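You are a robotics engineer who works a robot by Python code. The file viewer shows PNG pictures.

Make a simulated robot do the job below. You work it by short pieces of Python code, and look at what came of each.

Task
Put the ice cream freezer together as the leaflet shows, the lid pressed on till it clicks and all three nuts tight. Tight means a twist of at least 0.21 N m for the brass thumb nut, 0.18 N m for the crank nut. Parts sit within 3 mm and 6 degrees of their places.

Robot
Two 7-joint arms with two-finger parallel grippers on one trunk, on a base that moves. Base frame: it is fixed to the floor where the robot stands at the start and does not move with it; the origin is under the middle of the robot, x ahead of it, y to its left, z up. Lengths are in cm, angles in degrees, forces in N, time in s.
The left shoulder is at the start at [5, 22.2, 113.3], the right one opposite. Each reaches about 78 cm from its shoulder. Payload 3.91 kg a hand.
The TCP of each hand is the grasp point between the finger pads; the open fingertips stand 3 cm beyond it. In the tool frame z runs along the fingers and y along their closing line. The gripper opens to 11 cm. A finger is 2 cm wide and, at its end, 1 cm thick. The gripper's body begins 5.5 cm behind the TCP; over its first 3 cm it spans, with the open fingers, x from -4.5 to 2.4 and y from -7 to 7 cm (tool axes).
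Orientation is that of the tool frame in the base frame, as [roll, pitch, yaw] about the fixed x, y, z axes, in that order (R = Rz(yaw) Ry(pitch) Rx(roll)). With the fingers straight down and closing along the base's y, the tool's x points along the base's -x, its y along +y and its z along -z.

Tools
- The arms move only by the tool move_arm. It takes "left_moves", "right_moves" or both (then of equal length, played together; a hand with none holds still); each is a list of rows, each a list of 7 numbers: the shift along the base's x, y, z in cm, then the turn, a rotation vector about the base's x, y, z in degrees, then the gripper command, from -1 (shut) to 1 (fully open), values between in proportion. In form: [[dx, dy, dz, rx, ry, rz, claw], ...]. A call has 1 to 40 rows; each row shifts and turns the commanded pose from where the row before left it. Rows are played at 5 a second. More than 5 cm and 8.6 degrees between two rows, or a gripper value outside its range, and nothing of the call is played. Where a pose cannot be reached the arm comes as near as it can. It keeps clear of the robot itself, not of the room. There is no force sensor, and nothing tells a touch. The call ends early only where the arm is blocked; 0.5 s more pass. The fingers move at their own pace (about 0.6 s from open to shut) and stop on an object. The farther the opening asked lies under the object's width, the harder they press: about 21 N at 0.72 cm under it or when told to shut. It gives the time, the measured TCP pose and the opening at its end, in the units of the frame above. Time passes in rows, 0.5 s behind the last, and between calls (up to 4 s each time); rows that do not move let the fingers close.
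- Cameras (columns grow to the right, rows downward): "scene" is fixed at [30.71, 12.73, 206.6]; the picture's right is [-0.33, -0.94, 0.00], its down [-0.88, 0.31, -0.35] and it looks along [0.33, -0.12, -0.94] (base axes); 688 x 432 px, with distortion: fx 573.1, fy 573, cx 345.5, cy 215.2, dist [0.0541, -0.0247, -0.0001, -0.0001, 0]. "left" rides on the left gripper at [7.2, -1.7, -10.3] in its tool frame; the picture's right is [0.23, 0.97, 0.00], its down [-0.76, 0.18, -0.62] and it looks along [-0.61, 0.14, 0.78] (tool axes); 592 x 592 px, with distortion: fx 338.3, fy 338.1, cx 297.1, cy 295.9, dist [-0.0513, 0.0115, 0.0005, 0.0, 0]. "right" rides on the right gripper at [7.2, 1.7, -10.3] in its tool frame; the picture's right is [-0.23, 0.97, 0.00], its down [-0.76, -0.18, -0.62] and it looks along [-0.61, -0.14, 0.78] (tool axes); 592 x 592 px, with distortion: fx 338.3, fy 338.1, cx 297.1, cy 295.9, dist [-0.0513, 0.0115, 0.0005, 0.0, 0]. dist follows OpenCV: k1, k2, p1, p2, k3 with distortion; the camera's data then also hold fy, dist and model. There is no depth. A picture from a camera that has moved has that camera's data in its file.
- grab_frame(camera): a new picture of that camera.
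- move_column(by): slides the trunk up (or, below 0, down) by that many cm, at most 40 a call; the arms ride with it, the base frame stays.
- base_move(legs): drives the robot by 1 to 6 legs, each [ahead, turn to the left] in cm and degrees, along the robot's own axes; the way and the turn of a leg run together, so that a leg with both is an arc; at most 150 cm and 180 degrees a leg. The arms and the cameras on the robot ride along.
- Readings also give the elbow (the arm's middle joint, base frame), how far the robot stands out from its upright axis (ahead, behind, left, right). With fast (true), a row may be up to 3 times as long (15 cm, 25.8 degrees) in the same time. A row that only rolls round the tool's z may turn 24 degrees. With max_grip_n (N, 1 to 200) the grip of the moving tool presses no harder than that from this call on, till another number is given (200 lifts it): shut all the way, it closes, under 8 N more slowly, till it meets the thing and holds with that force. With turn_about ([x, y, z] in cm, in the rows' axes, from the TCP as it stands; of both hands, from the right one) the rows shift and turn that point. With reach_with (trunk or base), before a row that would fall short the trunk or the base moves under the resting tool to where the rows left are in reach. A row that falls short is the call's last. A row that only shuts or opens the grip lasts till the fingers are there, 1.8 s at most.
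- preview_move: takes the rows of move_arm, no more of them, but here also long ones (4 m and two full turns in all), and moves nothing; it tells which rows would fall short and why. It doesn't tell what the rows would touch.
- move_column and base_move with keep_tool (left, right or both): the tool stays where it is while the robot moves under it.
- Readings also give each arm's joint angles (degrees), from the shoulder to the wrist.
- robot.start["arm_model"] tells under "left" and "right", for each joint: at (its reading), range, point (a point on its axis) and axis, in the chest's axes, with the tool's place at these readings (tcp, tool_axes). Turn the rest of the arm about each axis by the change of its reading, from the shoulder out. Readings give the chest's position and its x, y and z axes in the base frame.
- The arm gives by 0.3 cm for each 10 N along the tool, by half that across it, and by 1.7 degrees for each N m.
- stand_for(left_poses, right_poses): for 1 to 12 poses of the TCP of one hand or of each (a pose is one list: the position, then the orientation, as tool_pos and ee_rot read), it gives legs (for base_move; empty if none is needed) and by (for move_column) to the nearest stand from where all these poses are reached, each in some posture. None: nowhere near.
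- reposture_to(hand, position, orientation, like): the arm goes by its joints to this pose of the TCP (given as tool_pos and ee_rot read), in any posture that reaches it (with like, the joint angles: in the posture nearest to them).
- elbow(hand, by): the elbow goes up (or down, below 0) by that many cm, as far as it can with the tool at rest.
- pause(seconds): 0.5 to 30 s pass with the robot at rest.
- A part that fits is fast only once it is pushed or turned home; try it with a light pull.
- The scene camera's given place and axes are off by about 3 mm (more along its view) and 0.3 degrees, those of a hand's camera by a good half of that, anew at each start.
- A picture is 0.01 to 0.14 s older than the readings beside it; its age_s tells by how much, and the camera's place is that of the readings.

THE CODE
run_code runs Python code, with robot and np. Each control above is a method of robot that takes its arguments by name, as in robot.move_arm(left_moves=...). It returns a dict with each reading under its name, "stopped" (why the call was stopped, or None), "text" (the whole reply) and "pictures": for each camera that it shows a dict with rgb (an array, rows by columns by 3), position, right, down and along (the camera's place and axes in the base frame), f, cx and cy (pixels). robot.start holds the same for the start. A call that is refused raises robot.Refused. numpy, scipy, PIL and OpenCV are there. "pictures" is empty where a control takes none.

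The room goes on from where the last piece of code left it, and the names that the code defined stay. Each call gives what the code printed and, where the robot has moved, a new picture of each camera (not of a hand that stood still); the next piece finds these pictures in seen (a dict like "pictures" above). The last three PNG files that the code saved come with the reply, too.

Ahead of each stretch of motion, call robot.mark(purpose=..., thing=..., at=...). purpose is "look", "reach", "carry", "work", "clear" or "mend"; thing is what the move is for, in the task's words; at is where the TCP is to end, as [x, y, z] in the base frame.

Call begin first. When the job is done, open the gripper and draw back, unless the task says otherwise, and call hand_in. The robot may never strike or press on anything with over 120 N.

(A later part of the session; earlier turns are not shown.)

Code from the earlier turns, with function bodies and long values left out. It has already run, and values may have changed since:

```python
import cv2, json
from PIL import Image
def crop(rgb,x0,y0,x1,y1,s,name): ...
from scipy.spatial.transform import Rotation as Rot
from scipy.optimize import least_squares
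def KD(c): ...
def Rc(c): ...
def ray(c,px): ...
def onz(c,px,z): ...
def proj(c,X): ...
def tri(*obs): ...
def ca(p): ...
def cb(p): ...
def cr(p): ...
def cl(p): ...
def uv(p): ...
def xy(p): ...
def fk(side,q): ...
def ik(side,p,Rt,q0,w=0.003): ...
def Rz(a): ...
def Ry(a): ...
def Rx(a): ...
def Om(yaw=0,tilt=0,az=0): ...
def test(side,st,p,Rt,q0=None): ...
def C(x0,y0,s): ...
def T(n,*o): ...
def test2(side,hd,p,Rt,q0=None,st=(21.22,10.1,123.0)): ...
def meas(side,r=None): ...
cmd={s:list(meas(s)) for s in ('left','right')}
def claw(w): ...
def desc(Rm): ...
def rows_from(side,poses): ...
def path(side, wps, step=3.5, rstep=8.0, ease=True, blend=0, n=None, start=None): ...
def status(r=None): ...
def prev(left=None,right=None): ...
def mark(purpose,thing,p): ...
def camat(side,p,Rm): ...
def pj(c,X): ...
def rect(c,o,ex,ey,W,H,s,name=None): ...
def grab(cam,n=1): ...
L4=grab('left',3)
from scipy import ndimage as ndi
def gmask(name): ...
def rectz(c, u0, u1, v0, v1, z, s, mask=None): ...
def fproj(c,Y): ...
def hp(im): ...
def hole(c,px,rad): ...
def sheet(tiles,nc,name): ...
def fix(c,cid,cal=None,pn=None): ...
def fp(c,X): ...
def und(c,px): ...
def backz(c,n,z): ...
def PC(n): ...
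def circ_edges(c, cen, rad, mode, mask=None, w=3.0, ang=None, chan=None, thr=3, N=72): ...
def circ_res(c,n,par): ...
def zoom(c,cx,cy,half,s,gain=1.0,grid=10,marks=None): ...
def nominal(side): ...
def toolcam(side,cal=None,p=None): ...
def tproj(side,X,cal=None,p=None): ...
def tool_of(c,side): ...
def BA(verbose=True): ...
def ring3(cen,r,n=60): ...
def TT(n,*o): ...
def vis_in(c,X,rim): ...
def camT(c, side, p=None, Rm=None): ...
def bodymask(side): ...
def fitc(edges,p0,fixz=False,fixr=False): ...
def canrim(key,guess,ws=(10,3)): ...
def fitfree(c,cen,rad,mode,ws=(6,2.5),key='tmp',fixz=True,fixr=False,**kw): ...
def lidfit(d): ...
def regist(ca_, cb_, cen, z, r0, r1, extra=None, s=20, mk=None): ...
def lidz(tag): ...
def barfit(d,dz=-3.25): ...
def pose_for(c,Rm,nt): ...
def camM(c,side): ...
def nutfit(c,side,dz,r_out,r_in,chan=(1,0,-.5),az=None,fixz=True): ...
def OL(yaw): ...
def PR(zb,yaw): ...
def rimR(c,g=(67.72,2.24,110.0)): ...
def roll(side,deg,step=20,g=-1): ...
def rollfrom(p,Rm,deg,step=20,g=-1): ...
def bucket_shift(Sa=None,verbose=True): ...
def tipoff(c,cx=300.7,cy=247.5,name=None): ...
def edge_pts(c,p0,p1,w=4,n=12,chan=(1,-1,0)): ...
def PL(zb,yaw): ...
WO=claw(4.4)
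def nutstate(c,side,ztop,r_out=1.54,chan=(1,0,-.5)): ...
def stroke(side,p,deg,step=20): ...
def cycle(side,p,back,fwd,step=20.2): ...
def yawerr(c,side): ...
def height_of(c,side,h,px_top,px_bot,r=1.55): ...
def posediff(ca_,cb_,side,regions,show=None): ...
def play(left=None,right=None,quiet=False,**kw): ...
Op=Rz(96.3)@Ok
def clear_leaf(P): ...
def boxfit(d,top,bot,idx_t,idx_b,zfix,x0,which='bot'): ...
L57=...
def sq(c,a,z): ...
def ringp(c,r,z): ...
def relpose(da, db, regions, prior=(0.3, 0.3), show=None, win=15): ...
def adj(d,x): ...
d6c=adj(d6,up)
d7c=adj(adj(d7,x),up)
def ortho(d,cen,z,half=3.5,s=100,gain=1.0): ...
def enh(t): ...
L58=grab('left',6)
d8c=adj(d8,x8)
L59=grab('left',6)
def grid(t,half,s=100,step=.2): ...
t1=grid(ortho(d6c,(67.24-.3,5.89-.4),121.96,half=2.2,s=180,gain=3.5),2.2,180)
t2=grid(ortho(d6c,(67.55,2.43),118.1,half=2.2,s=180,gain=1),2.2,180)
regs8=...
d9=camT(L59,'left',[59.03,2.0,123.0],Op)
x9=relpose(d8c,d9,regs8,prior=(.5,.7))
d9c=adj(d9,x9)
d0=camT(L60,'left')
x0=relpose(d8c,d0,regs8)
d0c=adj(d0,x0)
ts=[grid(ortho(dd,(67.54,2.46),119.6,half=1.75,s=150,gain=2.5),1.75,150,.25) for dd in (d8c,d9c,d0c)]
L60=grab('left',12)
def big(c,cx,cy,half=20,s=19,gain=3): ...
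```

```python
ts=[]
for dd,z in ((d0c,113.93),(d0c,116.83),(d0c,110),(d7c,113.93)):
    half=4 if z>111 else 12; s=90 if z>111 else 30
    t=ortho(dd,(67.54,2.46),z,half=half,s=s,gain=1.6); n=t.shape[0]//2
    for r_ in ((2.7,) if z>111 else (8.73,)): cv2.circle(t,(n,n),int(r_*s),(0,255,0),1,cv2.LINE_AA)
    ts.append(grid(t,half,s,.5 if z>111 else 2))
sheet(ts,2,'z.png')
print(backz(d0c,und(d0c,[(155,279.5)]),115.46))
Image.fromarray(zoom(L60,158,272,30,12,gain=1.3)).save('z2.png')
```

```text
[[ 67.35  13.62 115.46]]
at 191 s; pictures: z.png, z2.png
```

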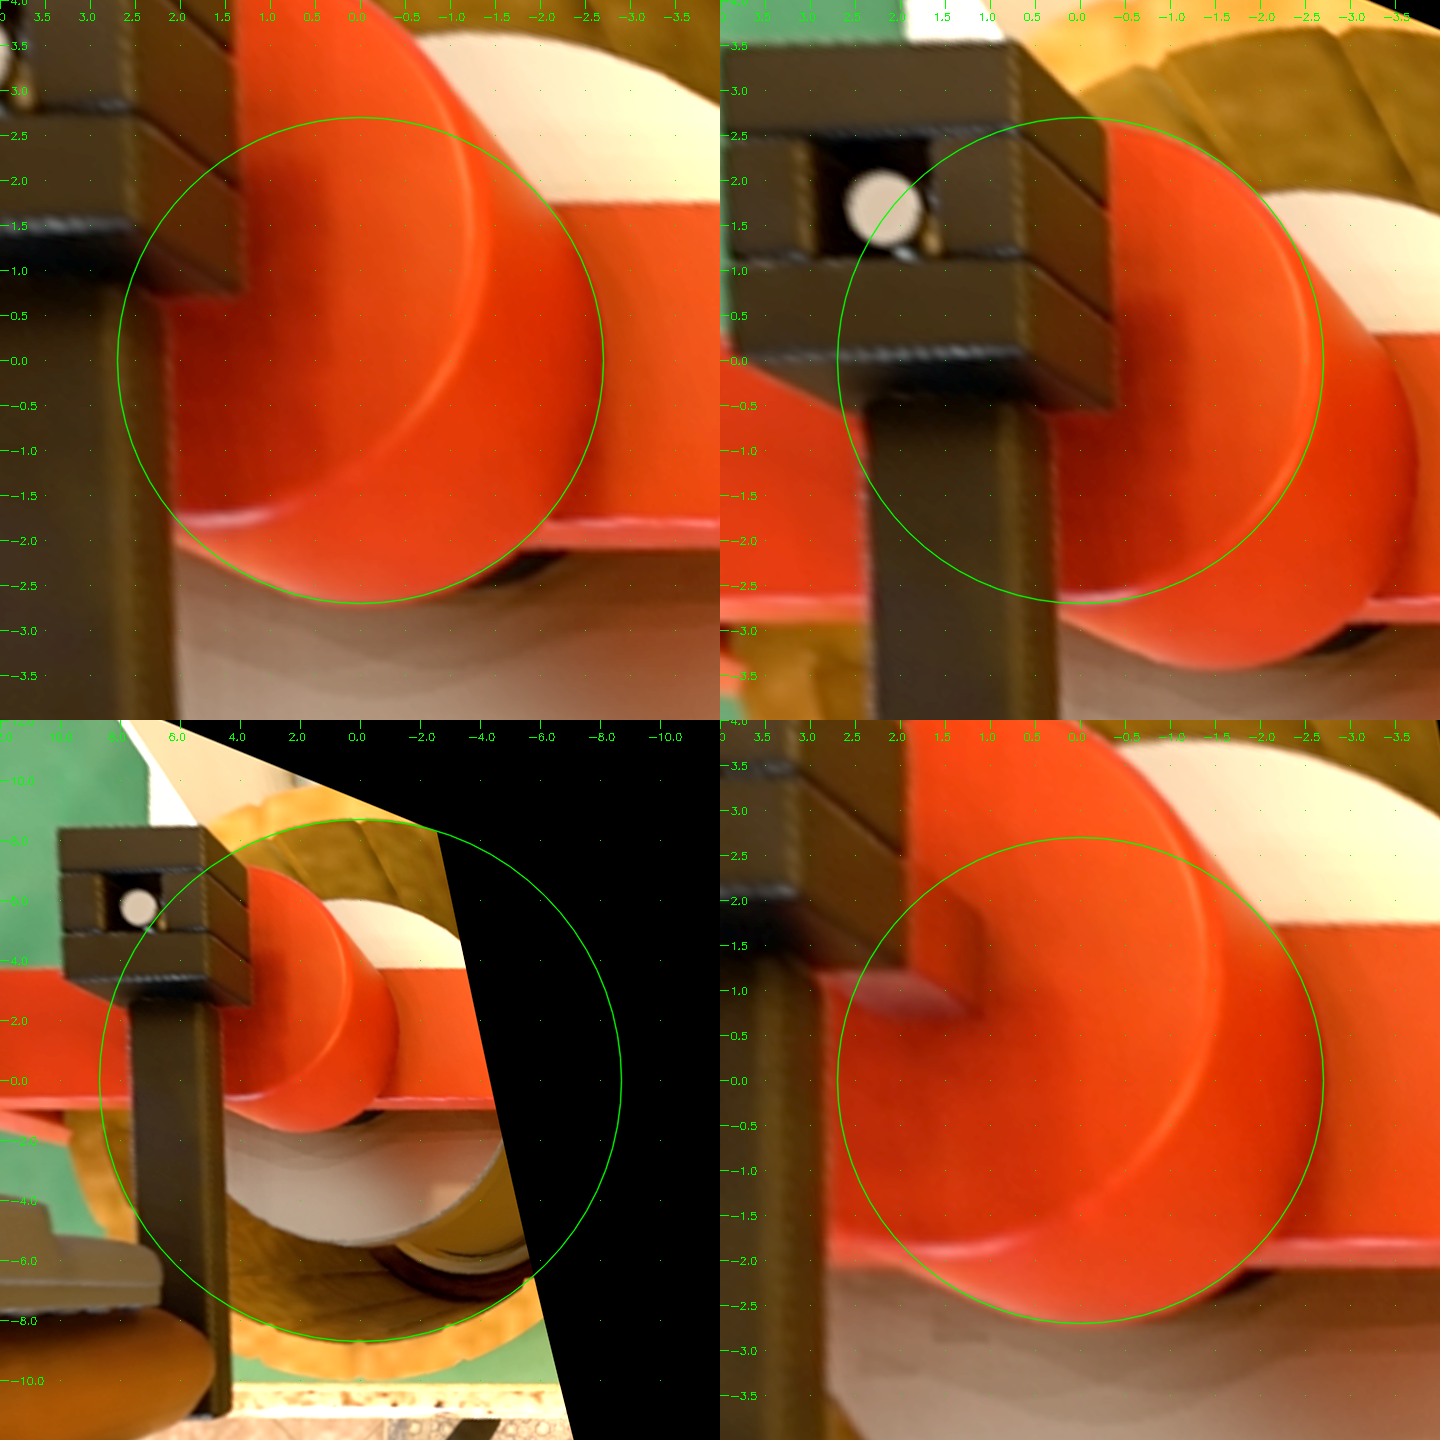

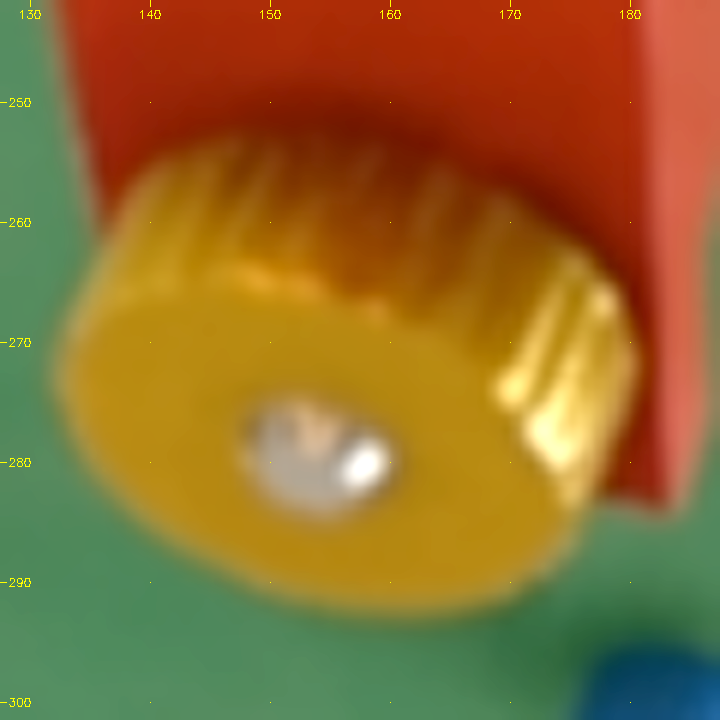

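```python
p,Rm=cmd['left']; hub=p+np.array([8.6,.55,-4.4])
Rt=Rot.from_rotvec(np.radians([0,1.5,0])).as_matrix(); Op2=Rt@Op
p1=hub+Rt@(p-hub)+[-.11,-.11,0]
print(p,p1)
P=[((p+p1)/2+[0,0,.08],Rot.from_rotvec(np.radians([0,.75,0])).as_matrix()@Op,-1),(p1+[0,0,.08],Op2,-1),(p1-[0,0,.1],Op2,-1),(p1-[0,0,.3],Op2,-1)]
r=play(left=P)
L61=grab('left',6); print(meas('left'),cmd['left'][0])
sheet([zoom(L60,105,160,60,6,gain=2),zoom(L61,105,160,60,6,gain=2)],2,'z.png')
```

```text
[ 59.03   1.87 123.35] [ 59.04   1.76 123.57]
left p [ 59.03   1.74 123.65] ori (90.1, 12.1, 93.0) w 2.51 err [-0.01 -0.02  0.38] [ 0.1 -0.8  0.1] q [-46.9, 146.8, 73.0, 102.7, -51.1, 102.7, 9.7]
right p [ 45.99 -23.84 126.05] ori (139.8, 0.3, 31.0) w 6.91 err [-0.01  0.16  0.05] [ 0.2 -0.3 -0.2] q [130.5, 35.1, -101.2, 97.0, -55.8, 98.4, 66.6]
t 192.2 chest [ 21.12  10.11 123.28] stopped None
(array([ 59.03,   1.74, 123.65]), array([[ 0.  , -1.  , -0.01],
       [-0.98, -0.  ,  0.21],
       [-0.21,  0.01, -0.98]])) [ 59.04   1.76 123.27]
at 192 s; pictures: scene, z.png
```

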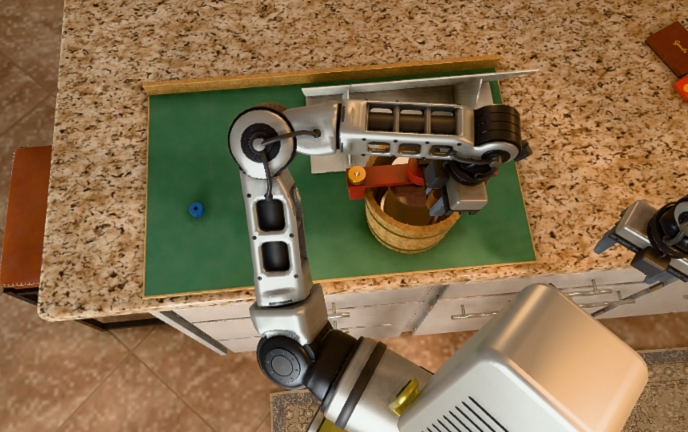

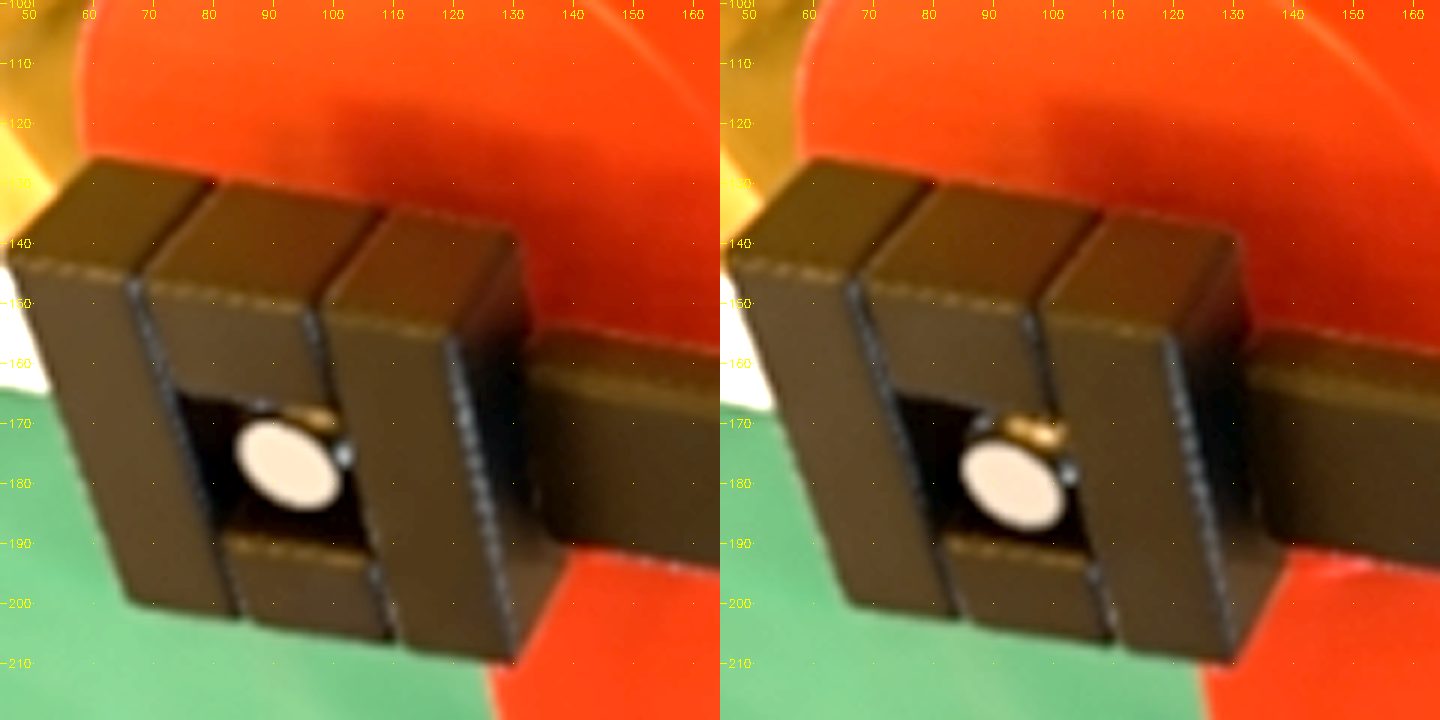

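```python
p=cmd['left'][0].copy(); p1=np.array([59.02,1.89,123.75])
P=[(np.r_[p[:2],123.65],Op2,-1),(np.r_[(p[:2]+p1[:2])/2,123.78],Op2,-1),(p1,Op2,-1)]
r=play(left=P)
L62=grab('left',8); print(meas('left'),cmd['left'][0])
def tiphole(c,ref=None):
    # stud tip minus hole centre, in the hub's top plane (u,v), by registering the hub to picture L57
    g=lambda im: ndi.gaussian_filter(np.log(im['rgb'].astype(np.float32).mean(2)+8),.7)
    A,B=g(L57),g(c); m=np.zeros((592,592),np.uint8)
    cv2.fillPoly(m,[np.array([(58,136),(126,148),(132,203),(74,193)],np.int32)],1); cv2.fillPoly(m,[np.array([(79,158),(108,161),(112,186),(86,182)],np.int32)],0)
    yy,xx=np.nonzero(m); hp=lambda I: I-ndi.gaussian_filter(I,3); A,B=hp(A),hp(B); a=A[yy,xx]
    def f(p): b=ndi.map_coordinates(B,[yy+p[1]+p[2]*(yy-174),xx+p[0]+p[2]*(xx-95)],order=1); return b/b.std()-a/a.std()
    best=min((least_squares(f,[dx,dy,0.001],loss='soft_l1',x_scale=[.3,.3,.01],diff_step=None) for dx,dy in ((0.1,0.1),(-4.6,4.1),(-2.3,2.1))),key=lambda r_:r_.cost).x
    hc=np.array([95.6,174.8])+best[:2]
    G=c['rgb'].astype(np.float32).mean(2); x0,y0=int(hc[0])-20,int(hc[1])-18; sub=cv2.resize(G[y0:y0+40,x0:x0+40],None,fx=8,fy=8,interpolation=cv2.INTER_CUBIC)
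    lab,n=ndi.label(ndi.binary_opening(sub>.62*np.percentile(sub,96),iterations=12)); k=1+np.argmax(ndi.sum(lab>0,lab,range(1,n+1))); cy_,cx_=ndi.center_of_mass(lab==k)
    tip=np.array([x0+(cx_+.5)/8-.5,y0+(cy_+.5)/8-.5]); dd=camT(c,'left',[59,2,123.7],Op); Q=backz(dd,und(dd,[tip,hc]),119.75)
    print('hub shift',best.round(2),'tip',tip.round(1),'tip-hole',(Q[0]-Q[1])[:2].round(3)); return (Q[0]-Q[1])[:2]
np.set_printoptions(precision=3)
for c in (L58,L59,L60,L61,L62): tiphole(c)
sheet([big(L61,91,178,gain=2.5),big(L62,91,178,gain=2.5)],2,'z.png')
```

```text
left p [ 59.05   1.7  123.78] ori (90.0, 12.3, 97.0) w 2.5 err [ 0.03 -0.19  0.03] [ 0.2 -0.   0.1] q [-46.9, 146.8, 73.0, 102.1, -50.5, 103.0, 9.1]
right p [ 46.06 -23.84 126.03] ori (139.8, 0.3, 50.0) w 6.91 err [0.06 0.16 0.03] [ 0.2 -0.2 -0.2] q [130.5, 35.1, -101.2, 97.0, -55.8, 98.5, 66.5]
t 192.9 chest [ 21.18  10.1  123.26] stopped None
(array([ 59.05,   1.7 , 123.78]), array([[-0.  , -1.  , -0.03],
       [-0.98, -0.  ,  0.21],
       [-0.21,  0.03, -0.98]])) [ 59.02   1.89 123.75]
hub shift [-0.14  0.13  0.  ] tip [ 97.  172.7] tip-hole [-0.087 -0.124]
hub shift [-4.76  3.41  0.02] tip [ 91.  175.8] tip-hole [-0.034 -0.122]
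hub shift [-4.76  3.87  0.02] tip [ 92.5 177. ] tip-hole [-0.089 -0.099]
hub shift [-5.01  4.25  0.02] tip [ 93.3 180.3] tip-hole [-0.1    0.036]
hub shift [-4.94  4.29  0.02] tip [ 93.9 180.5] tip-hole [-0.121  0.037]
at 193 s; pictures: scene, z.png
```

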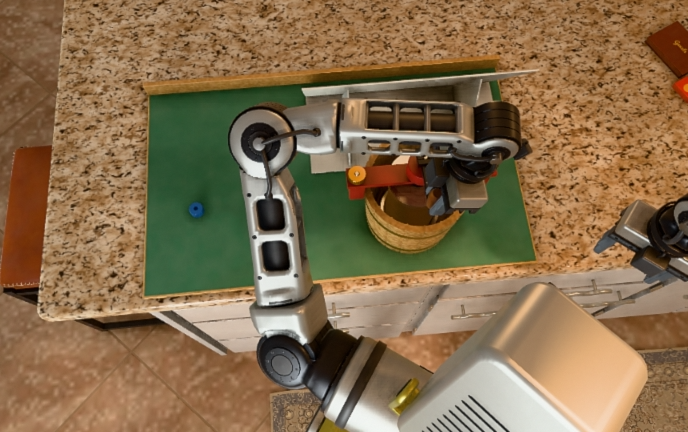

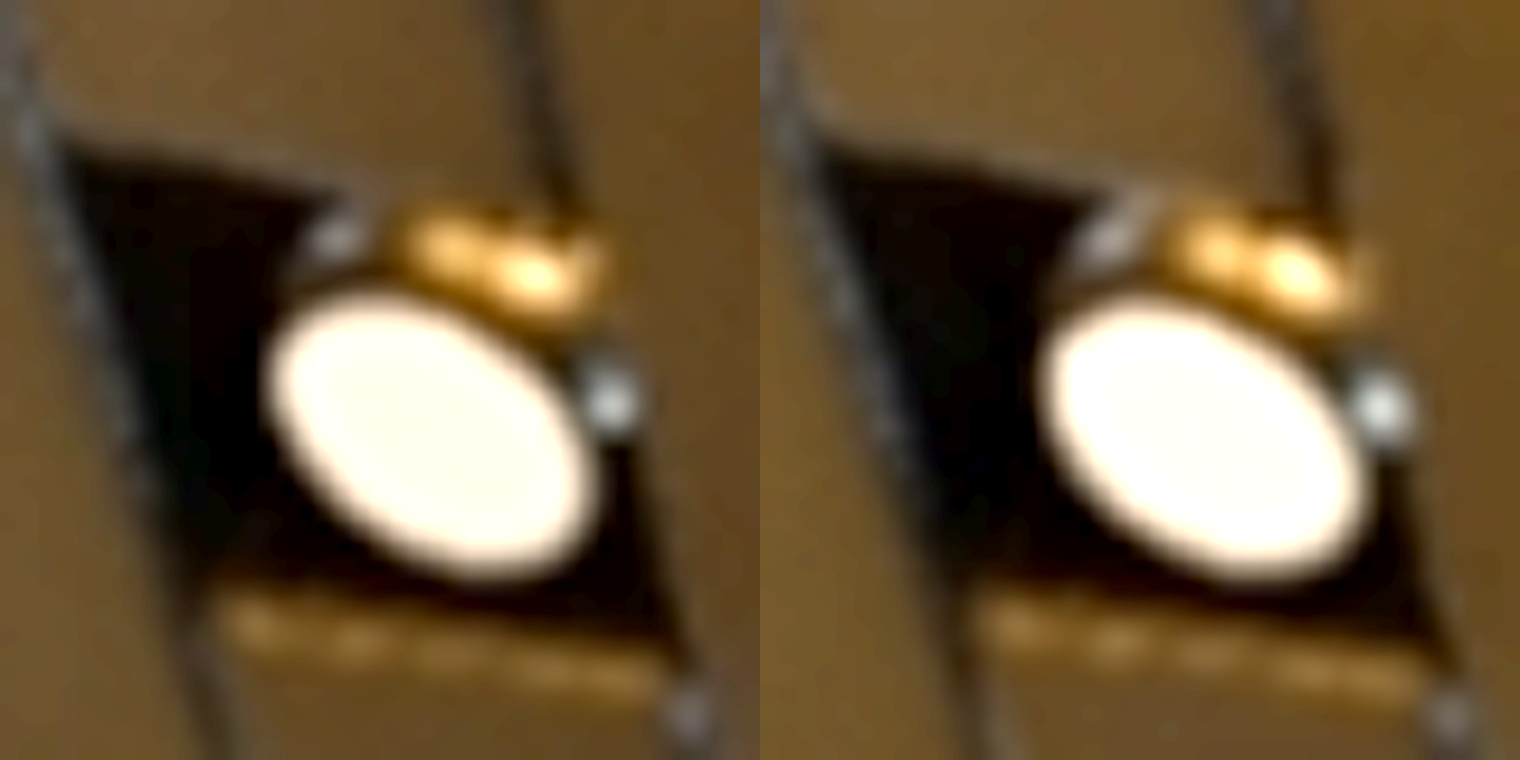

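```python
p=cmd['left'][0].copy()
P=[(p+[-.06,0,0],Op2,-1),(p+[-.12,0,-.03],Op2,-1),(p+[-.16,0,-.06],Op2,-1)]
r=play(left=P)
L63=grab('left',8); print(cmd['left'][0]); tiphole(L63)
sheet([big(L62,91,178,gain=2.5),big(L63,91,178,gain=2.5)],2,'z.png')
```

```text
left p [ 58.921   1.799 123.76 ] ori (90.0, 12.2, 97.0) w 2.5 err [ 0.061 -0.091  0.07 ] [0.1 0.1 0.1] q [-46.8, 146.6, 73.0, 102.5, -50.3, 102.8, 9.4]
right p [ 46.066 -23.84  126.04 ] ori (139.8, 0.3, 31.0) w 6.91 err [0.066 0.16  0.04 ] [ 0.2 -0.3 -0.2] q [130.5, 35.1, -101.2, 97.0, -55.8, 98.5, 66.5]
t 193.6 chest [ 21.18   10.105 123.27 ] stopped None
[ 58.86   1.89 123.69]
hub shift [-4.2   3.58  0.02] tip [ 89.9 178.2] tip-hole [0.06  0.004]
at 194 s; pictures: scene, z.png
```

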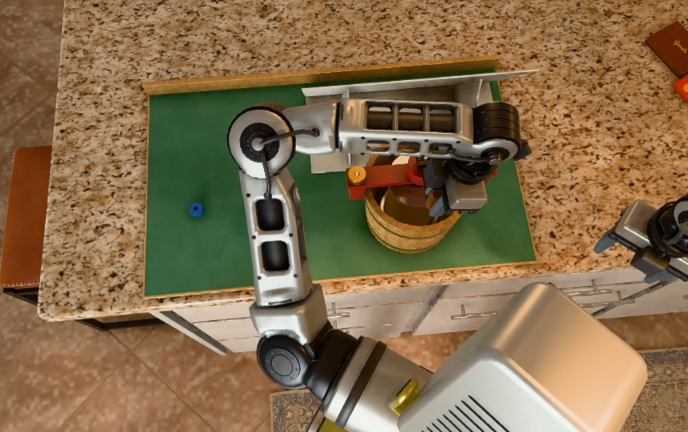

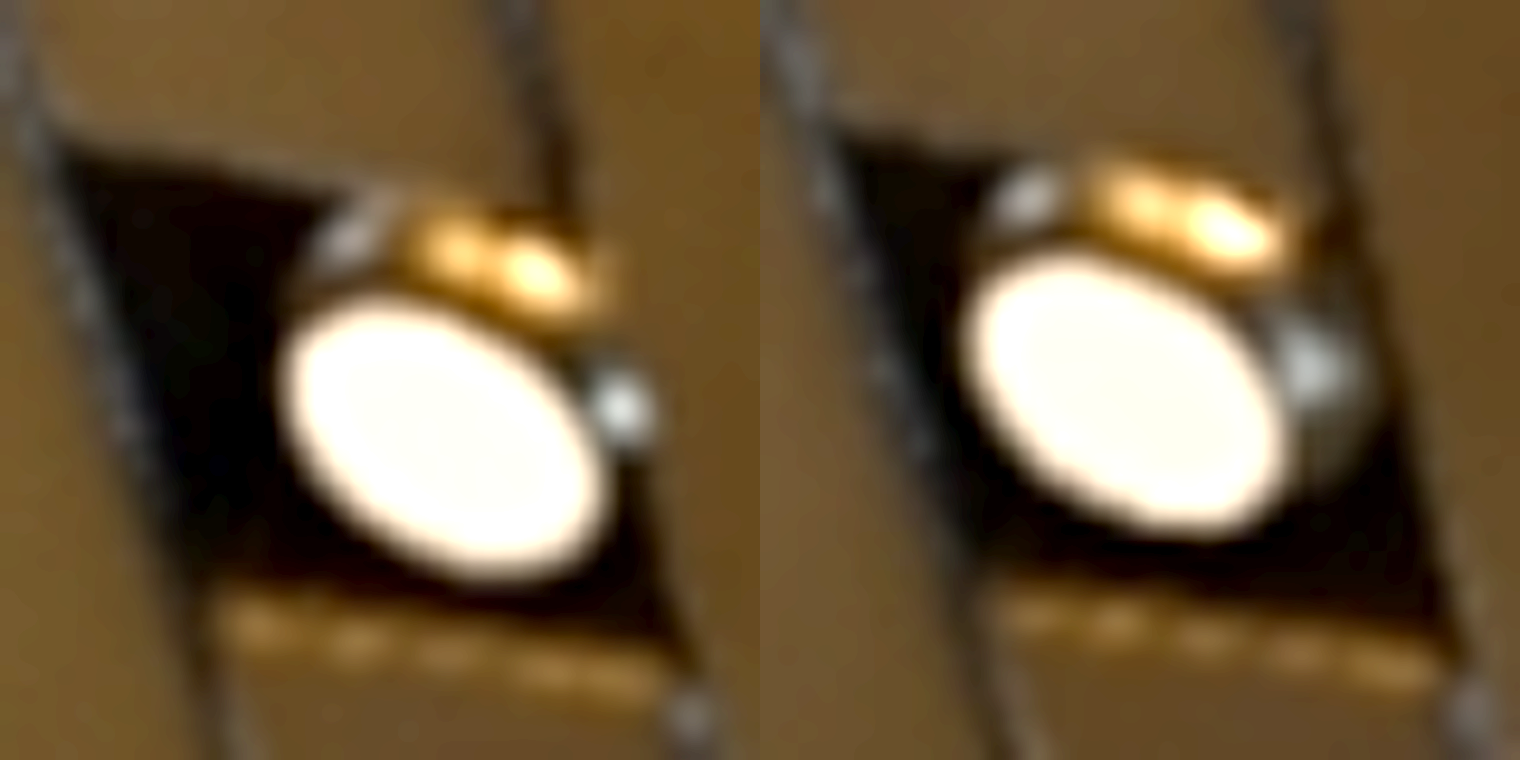

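```python
p=cmd['left'][0].copy()
P=[(p+[0,0,-.12],Op2,-1),(p+[0,0,-.26],Op2,-1),(p+[0,0,-.4],Op2,-1)]
r=play(left=P)
L64=grab('left',8); print(cmd['left'][0]); tiphole(L64)
sheet([big(L63,91,178,gain=2.5),big(L64,91,178,gain=2.5)],2,'z.png')
```

```text
left p [ 58.86    1.835 123.43 ] ori (90.0, 12.2, 97.0) w 2.5 err [ 0.    -0.055  0.14 ] [0.1 0.1 0.1] q [-47.0, 146.6, 72.7, 102.9, -50.5, 102.3, 9.5]
right p [ 46.068 -23.85  126.03 ] ori (139.8, 0.3, 31.0) w 6.91 err [0.068 0.15  0.03 ] [ 0.2 -0.3 -0.2] q [130.5, 35.1, -101.2, 97.0, -55.8, 98.4, 66.6]
t 194.6 chest [ 21.183  10.095 123.27 ] stopped None
[ 58.86   1.89 123.29]
hub shift [-3.67  3.28  0.01] tip [ 88.1 179.7] tip-hole [0.182 0.119]
at 195 s; pictures: scene, left, z.png
```

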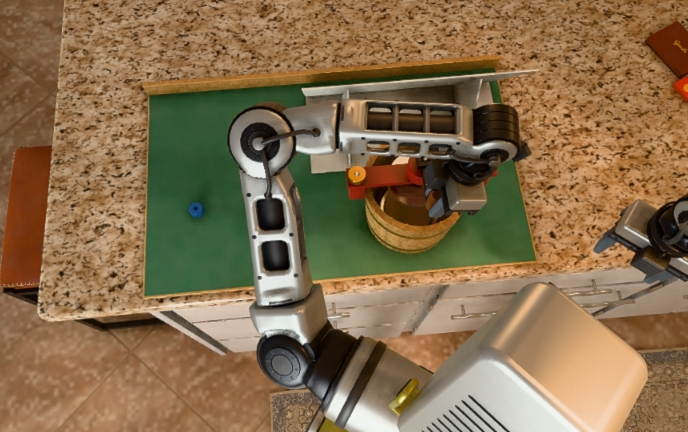

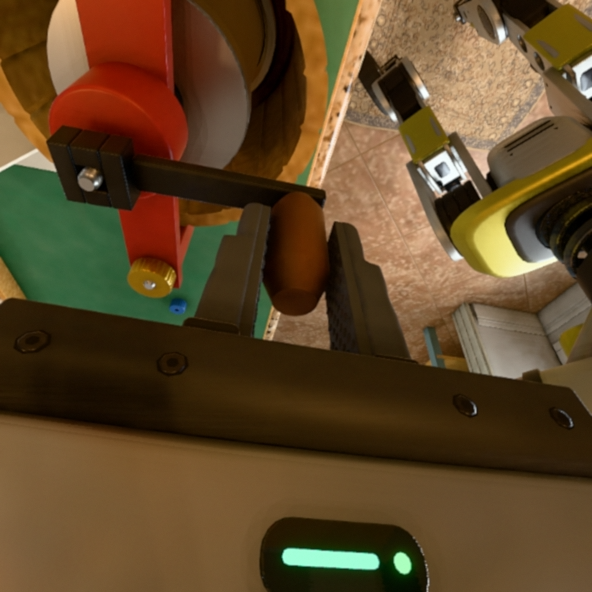

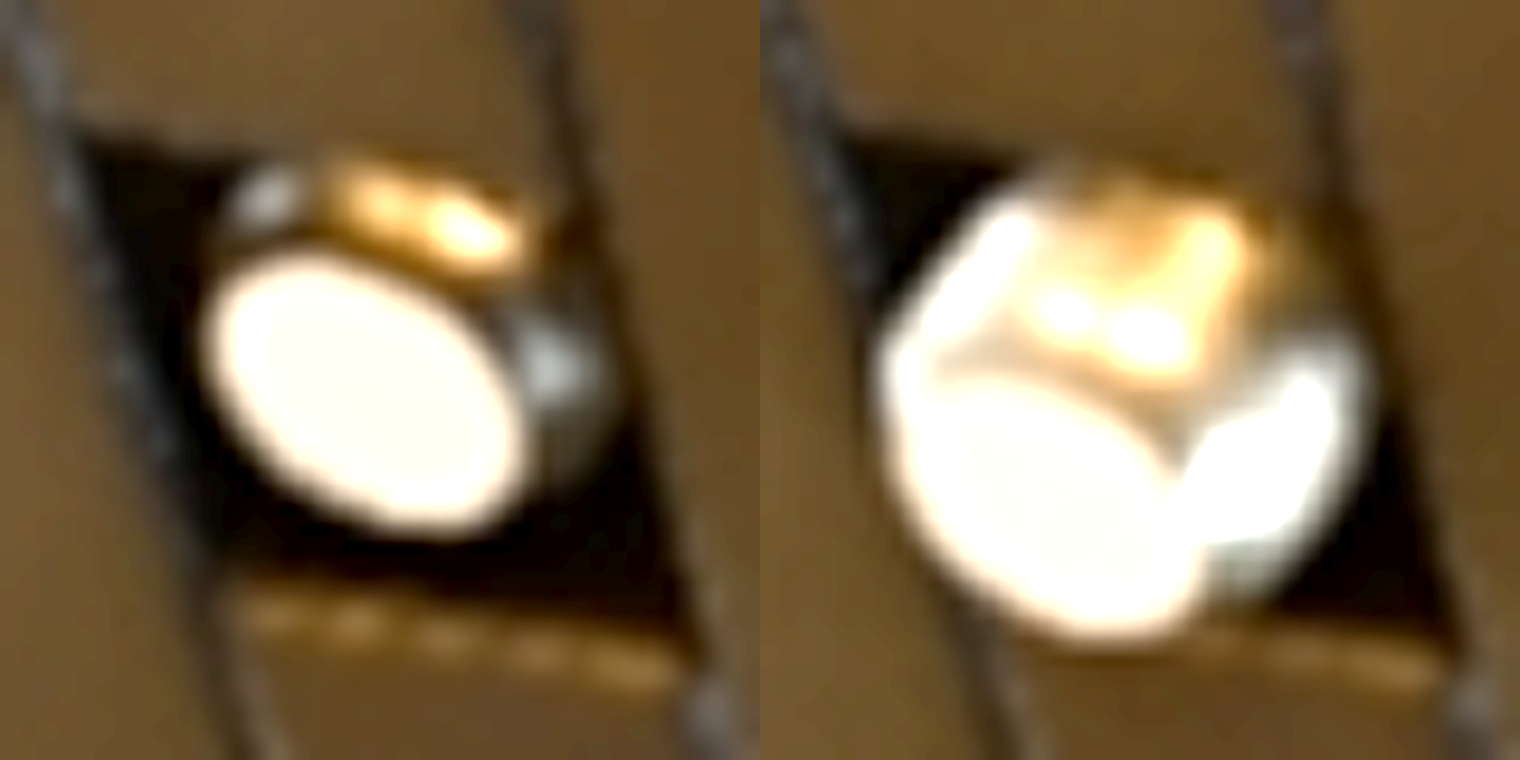

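```python
p=cmd['left'][0].copy()
P=[(p+[0,0,-.3],Op2,-1),(p+[0,0,-.65],Op2,-1),(p+[0,0,-.95],Op2,-1),(p+[0,0,-1.2],Op2,-1)]
r=play(left=P)
L65=grab('left',8); print(cmd['left'][0])
sheet([zoom(L64,100,160,64,6,gain=1.6),zoom(L65,100,160,64,6,gain=1.6)],2,'z.png')
```

```text
left p [ 58.878   1.685 122.41 ] ori (90.0, 12.1, 95.0) w 2.5 err [ 0.018 -0.205  0.32 ] [ 0.1 -0.4  0.1] q [-47.5, 146.5, 71.9, 104.3, -51.6, 100.8, 10.0]
right p [ 46.003 -23.836 126.06 ] ori (139.8, 0.3, 31.0) w 6.91 err [0.003 0.164 0.06 ] [ 0.2 -0.3 -0.2] q [130.5, 35.1, -101.2, 97.0, -55.8, 98.4, 66.6]
t 195.6 chest [ 21.117  10.109 123.29 ] stopped None
[ 58.86   1.89 122.09]
at 196 s; pictures: scene, left, z.png
```

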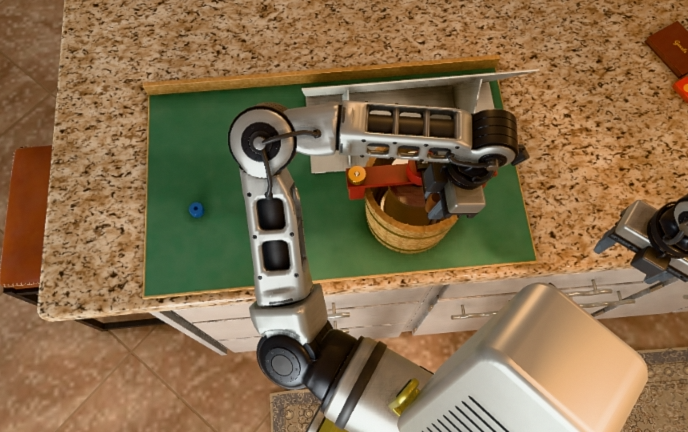

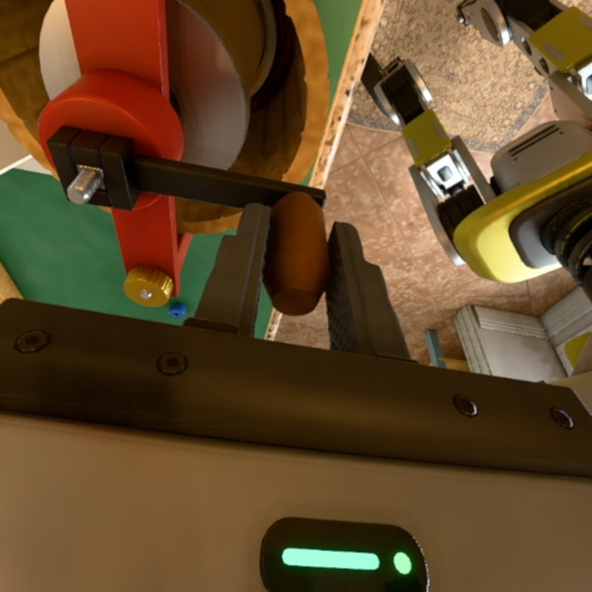

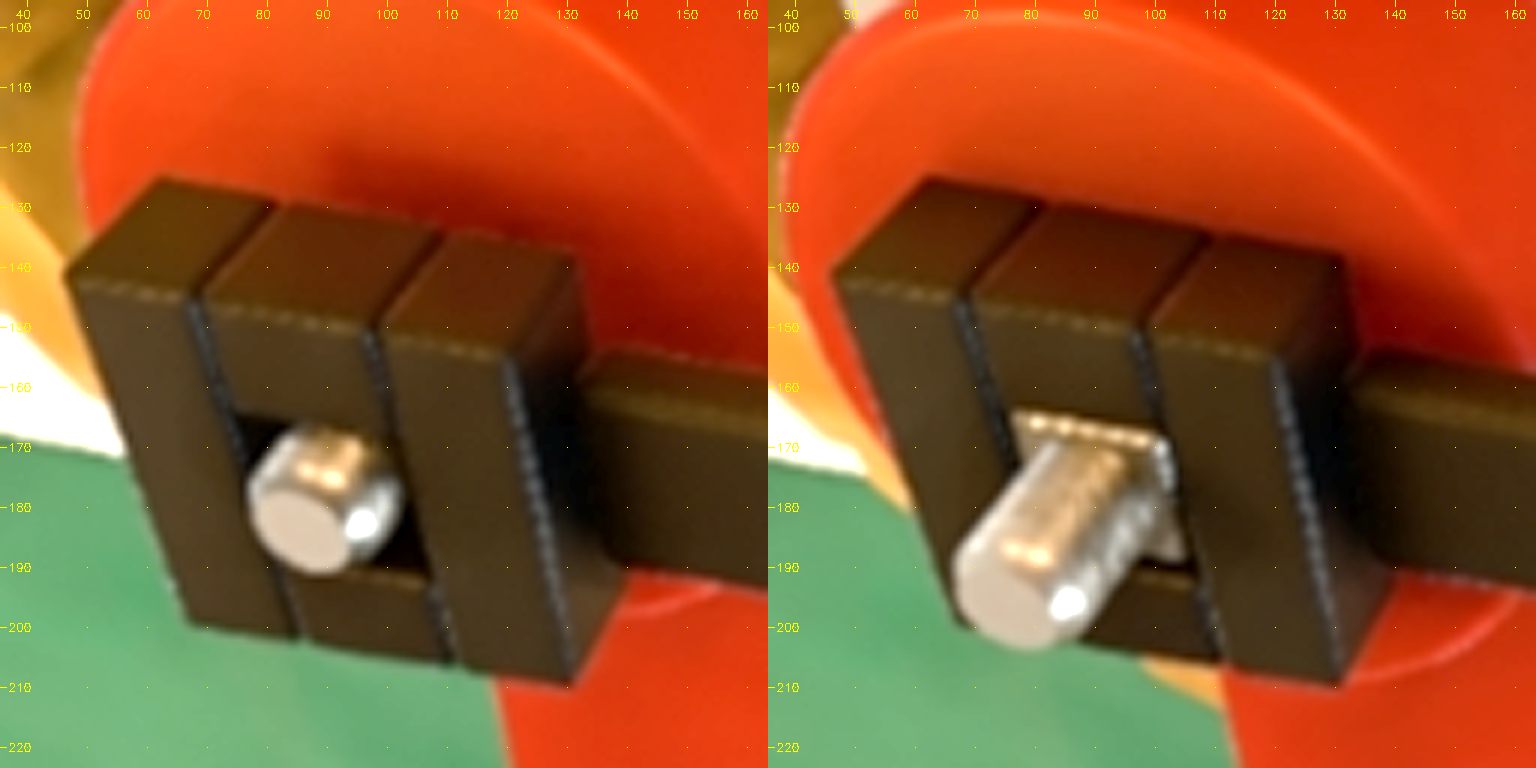

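```python
d5=camM(L65,'left')
t=ortho(d5,(67.54,2.46),116.83,half=3.5,s=110,gain=1.8); n=t.shape[0]//2; cv2.circle(t,(n,n),int(2.6*110),(0,255,0),1,cv2.LINE_AA); a=int(1.34*110); cv2.rectangle(t,(n-a,n-a),(n+a,n+a),(0,255,0),1)
t2=ortho(d5,(67.54,2.46),118.12,half=3.5,s=110,gain=1.8); cv2.rectangle(t2,(n-a,n-a),(n+a,n+a),(0,255,0),1)
sheet([grid(t,3.5,110,.5),grid(t2,3.5,110,.5)],2,'z.png')
import glob,os
print([ (f,int(os.path.getmtime(f))%100000) for f in sorted(glob.glob('*.png'),key=os.path.getmtime)])
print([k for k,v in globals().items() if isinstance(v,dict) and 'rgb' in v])
```

```text
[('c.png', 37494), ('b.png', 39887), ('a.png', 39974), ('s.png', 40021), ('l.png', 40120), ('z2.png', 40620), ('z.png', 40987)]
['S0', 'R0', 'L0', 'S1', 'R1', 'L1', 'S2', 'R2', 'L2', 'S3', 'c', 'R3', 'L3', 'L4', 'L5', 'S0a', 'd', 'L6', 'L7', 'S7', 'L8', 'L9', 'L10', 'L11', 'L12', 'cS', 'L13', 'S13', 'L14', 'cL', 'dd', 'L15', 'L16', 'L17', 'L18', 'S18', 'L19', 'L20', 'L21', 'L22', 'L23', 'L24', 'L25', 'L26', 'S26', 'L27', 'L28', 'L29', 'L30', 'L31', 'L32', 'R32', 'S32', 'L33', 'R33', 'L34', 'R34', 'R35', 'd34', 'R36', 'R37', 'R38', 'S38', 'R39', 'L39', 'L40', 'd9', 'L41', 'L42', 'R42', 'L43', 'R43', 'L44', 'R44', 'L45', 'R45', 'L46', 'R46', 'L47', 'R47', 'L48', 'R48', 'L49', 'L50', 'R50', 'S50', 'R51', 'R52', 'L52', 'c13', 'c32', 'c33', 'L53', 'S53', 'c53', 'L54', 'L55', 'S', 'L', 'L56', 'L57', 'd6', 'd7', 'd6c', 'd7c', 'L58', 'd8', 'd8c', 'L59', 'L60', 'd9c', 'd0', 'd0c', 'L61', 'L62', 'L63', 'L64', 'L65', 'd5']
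at 196 s; pictures: z.png
```

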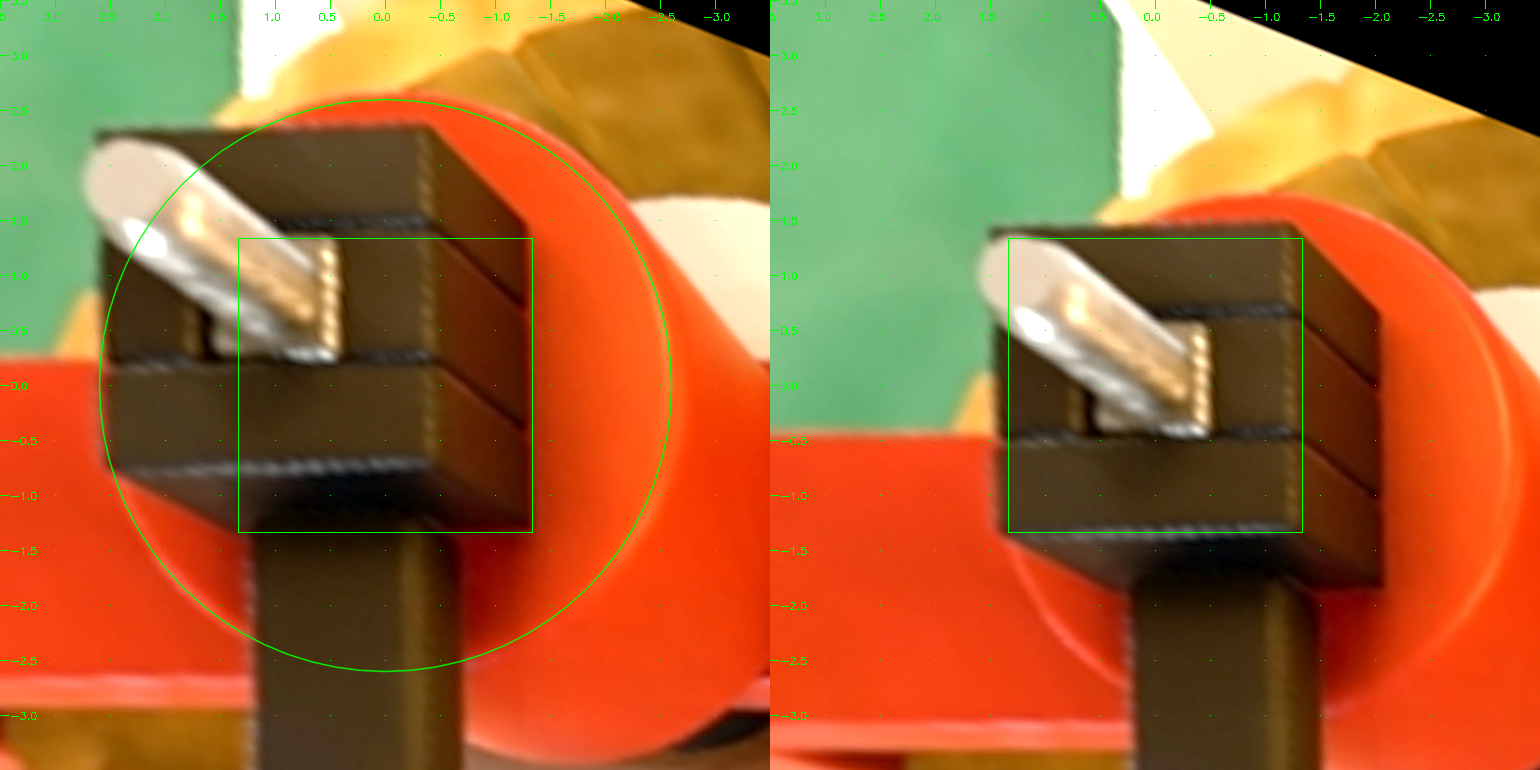

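```python
names=['L1','R1','L2','R2','L3','R3','L4','L5','L6','L7','L8','L9']
ts=[]
for n_ in names:
    t=cv2.resize(globals()[n_]['rgb'],(380,380),interpolation=cv2.INTER_AREA).copy(); cv2.putText(t,n_,(5,370),0,.9,(0,255,255),2); ts.append(t)
sheet(ts,4,'z.png')
```

```text
at 196 s; pictures: z.png
```

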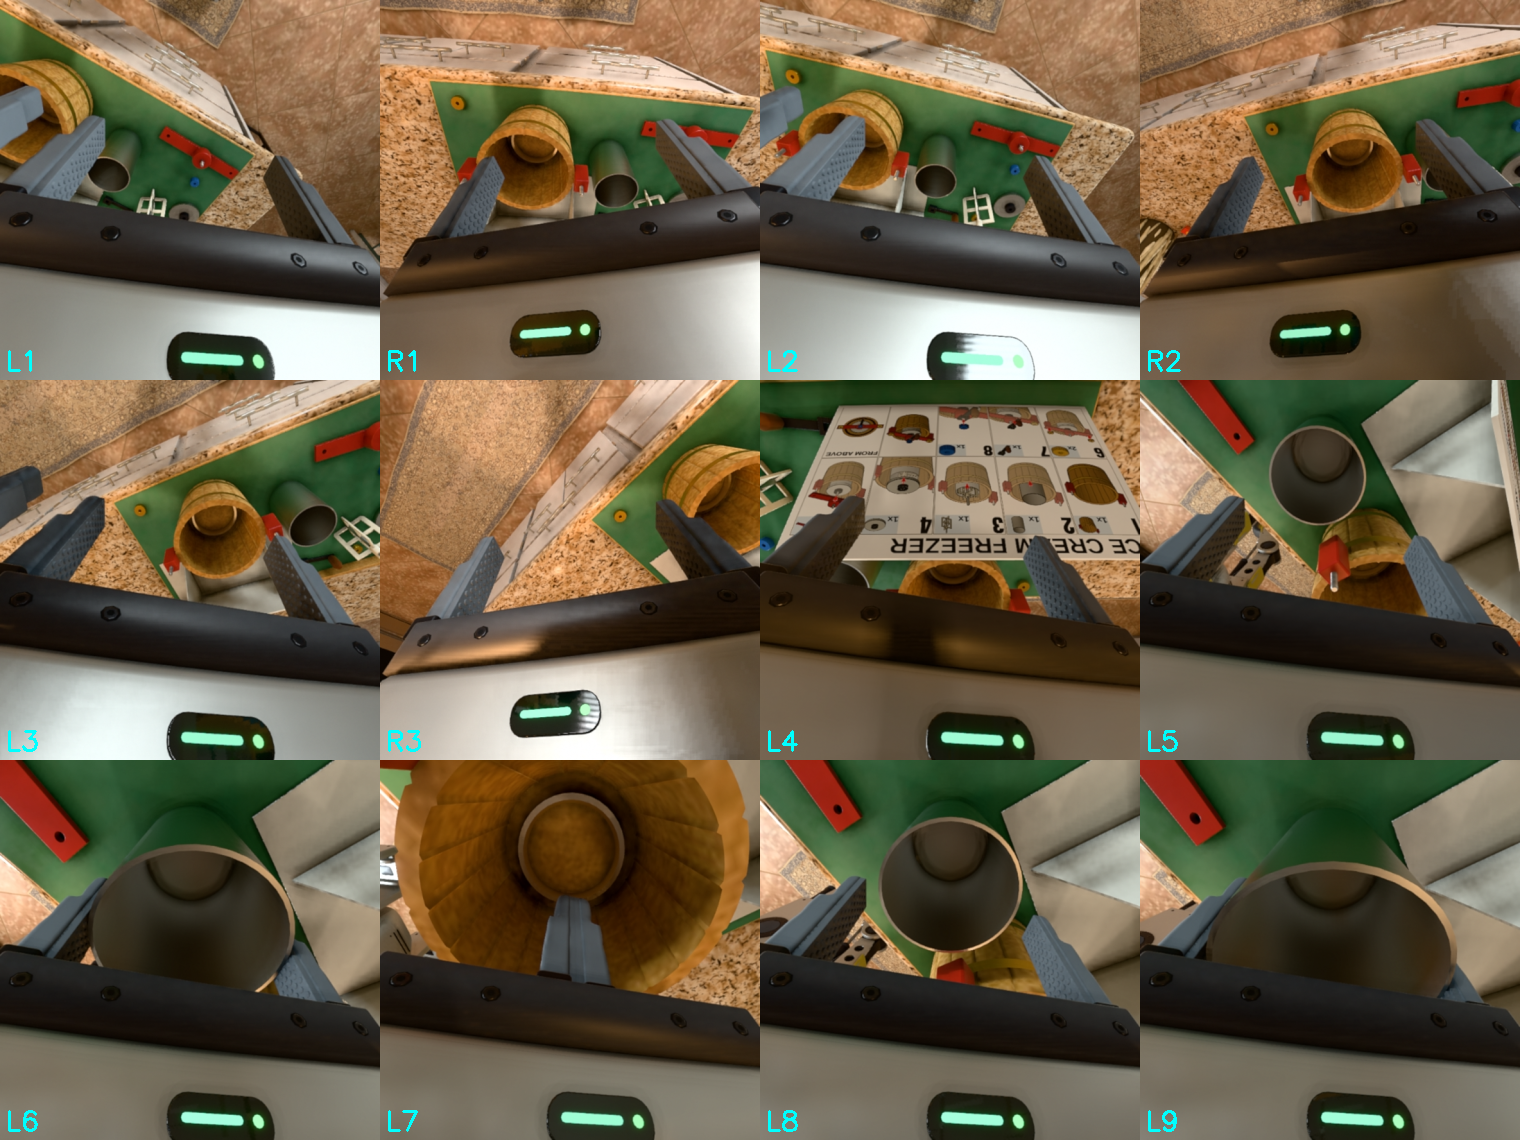

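```python
src=np.float32([[ (1090-760)*592/380,(405-380)*592/380],[(838-760)*592/380,(406-380)*592/380],[(775-760)*592/380,(561-380)*592/380],[(1160-760)*592/380,(560-380)*592/380]])
dst=np.float32([[0,1000],[1550,1000],[1550,0],[0,0]])
Hh=cv2.getPerspectiveTransform(src,dst); t=cv2.warpPerspective(L4['rgb'],Hh,(1550,1020),flags=cv2.INTER_CUBIC)
Image.fromarray(np.clip(t*1.3,0,255).astype(np.uint8)).save('z.png')
```

```text
at 196 s; pictures: z.png
```

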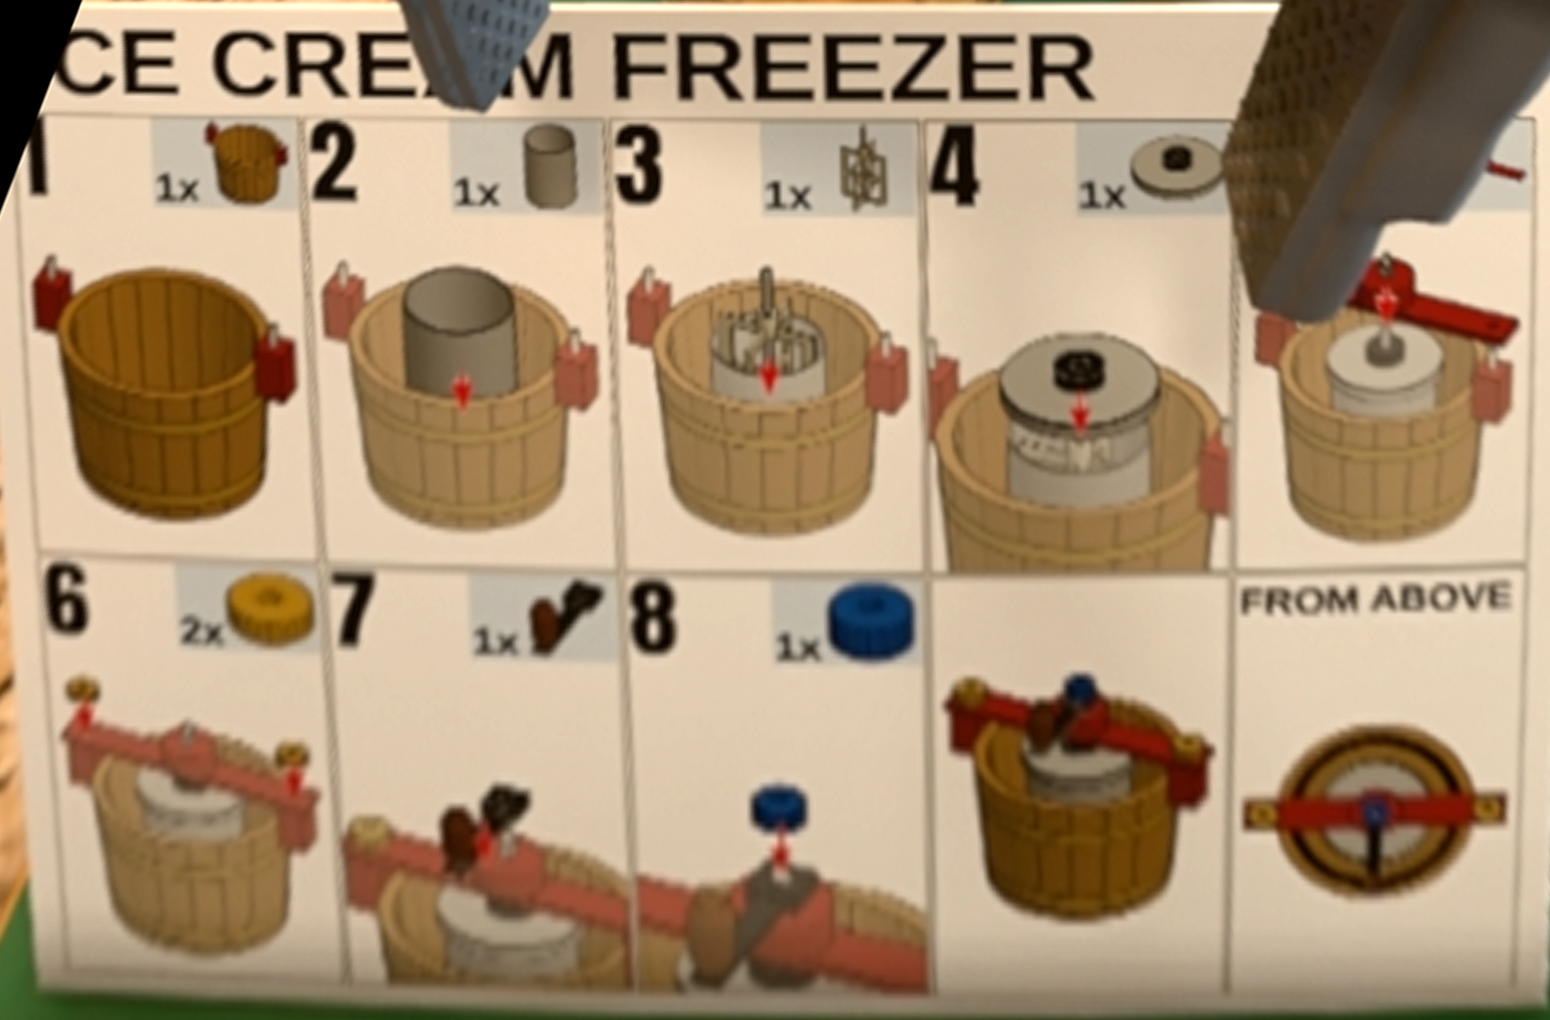

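```python
S=grab('scene',4); cS=fix(S,'scene')
print(fp(cS,[71.94,46.4,94.78]))
sheet([zoom(S,196,210,20,15,gain=1.8,marks=fp(cS,[71.94,46.4,94.78]))],1,'z.png')
p=cmd['left'][0].copy(); NB=np.array([71.94,46.4])
def plan(ypick,yend=265):
    P0=[(p+[0,-.05,.2],Op2,claw(3.6)),(p+[0,0,.3],Op2,WO)]
    P1=path('left',[((59.2,8,123.5),Om(95,10,95),WO),((63,24,120.5),Om(95+(ypick-95)*.35,0),claw(5)),((70.5,43,106),Om(ypick-8),claw(5)),(np.r_[NB,100.5],Om(ypick),claw(5))],step=4.4,rstep=8.2,blend=1.0,start=P0[-1])
    P2=path('left',[(np.r_[NB,96.35],None,None)],start=P1[-1],step=4,ease=False)
    P3=path('left',[(np.r_[NB+[-.5,-1],103],None,None),((68,26,121),Om((ypick+yend)/2+10),None),((67.5,6.7,124),Om(yend),None),((67.5,2.4,121.4),None,None)],start=P2[-1],step=12,rstep=20,ease=False)
    return P0,P1,P2,P3
for yp in (150,180,210):
    P0,P1,P2,P3=plan(yp); A=P0+P1+P2+P3
    r=robot.preview_move(left_moves=rows_from('left',A[:40])); print(yp,len(P1),len(A),r['text'])
```

```text
[[195.246 208.013]]
150 14 25 every row is in reach
180 15 25 every row is in reach
210 18 27 every row is in reach
at 196 s; pictures: scene, z.png
```

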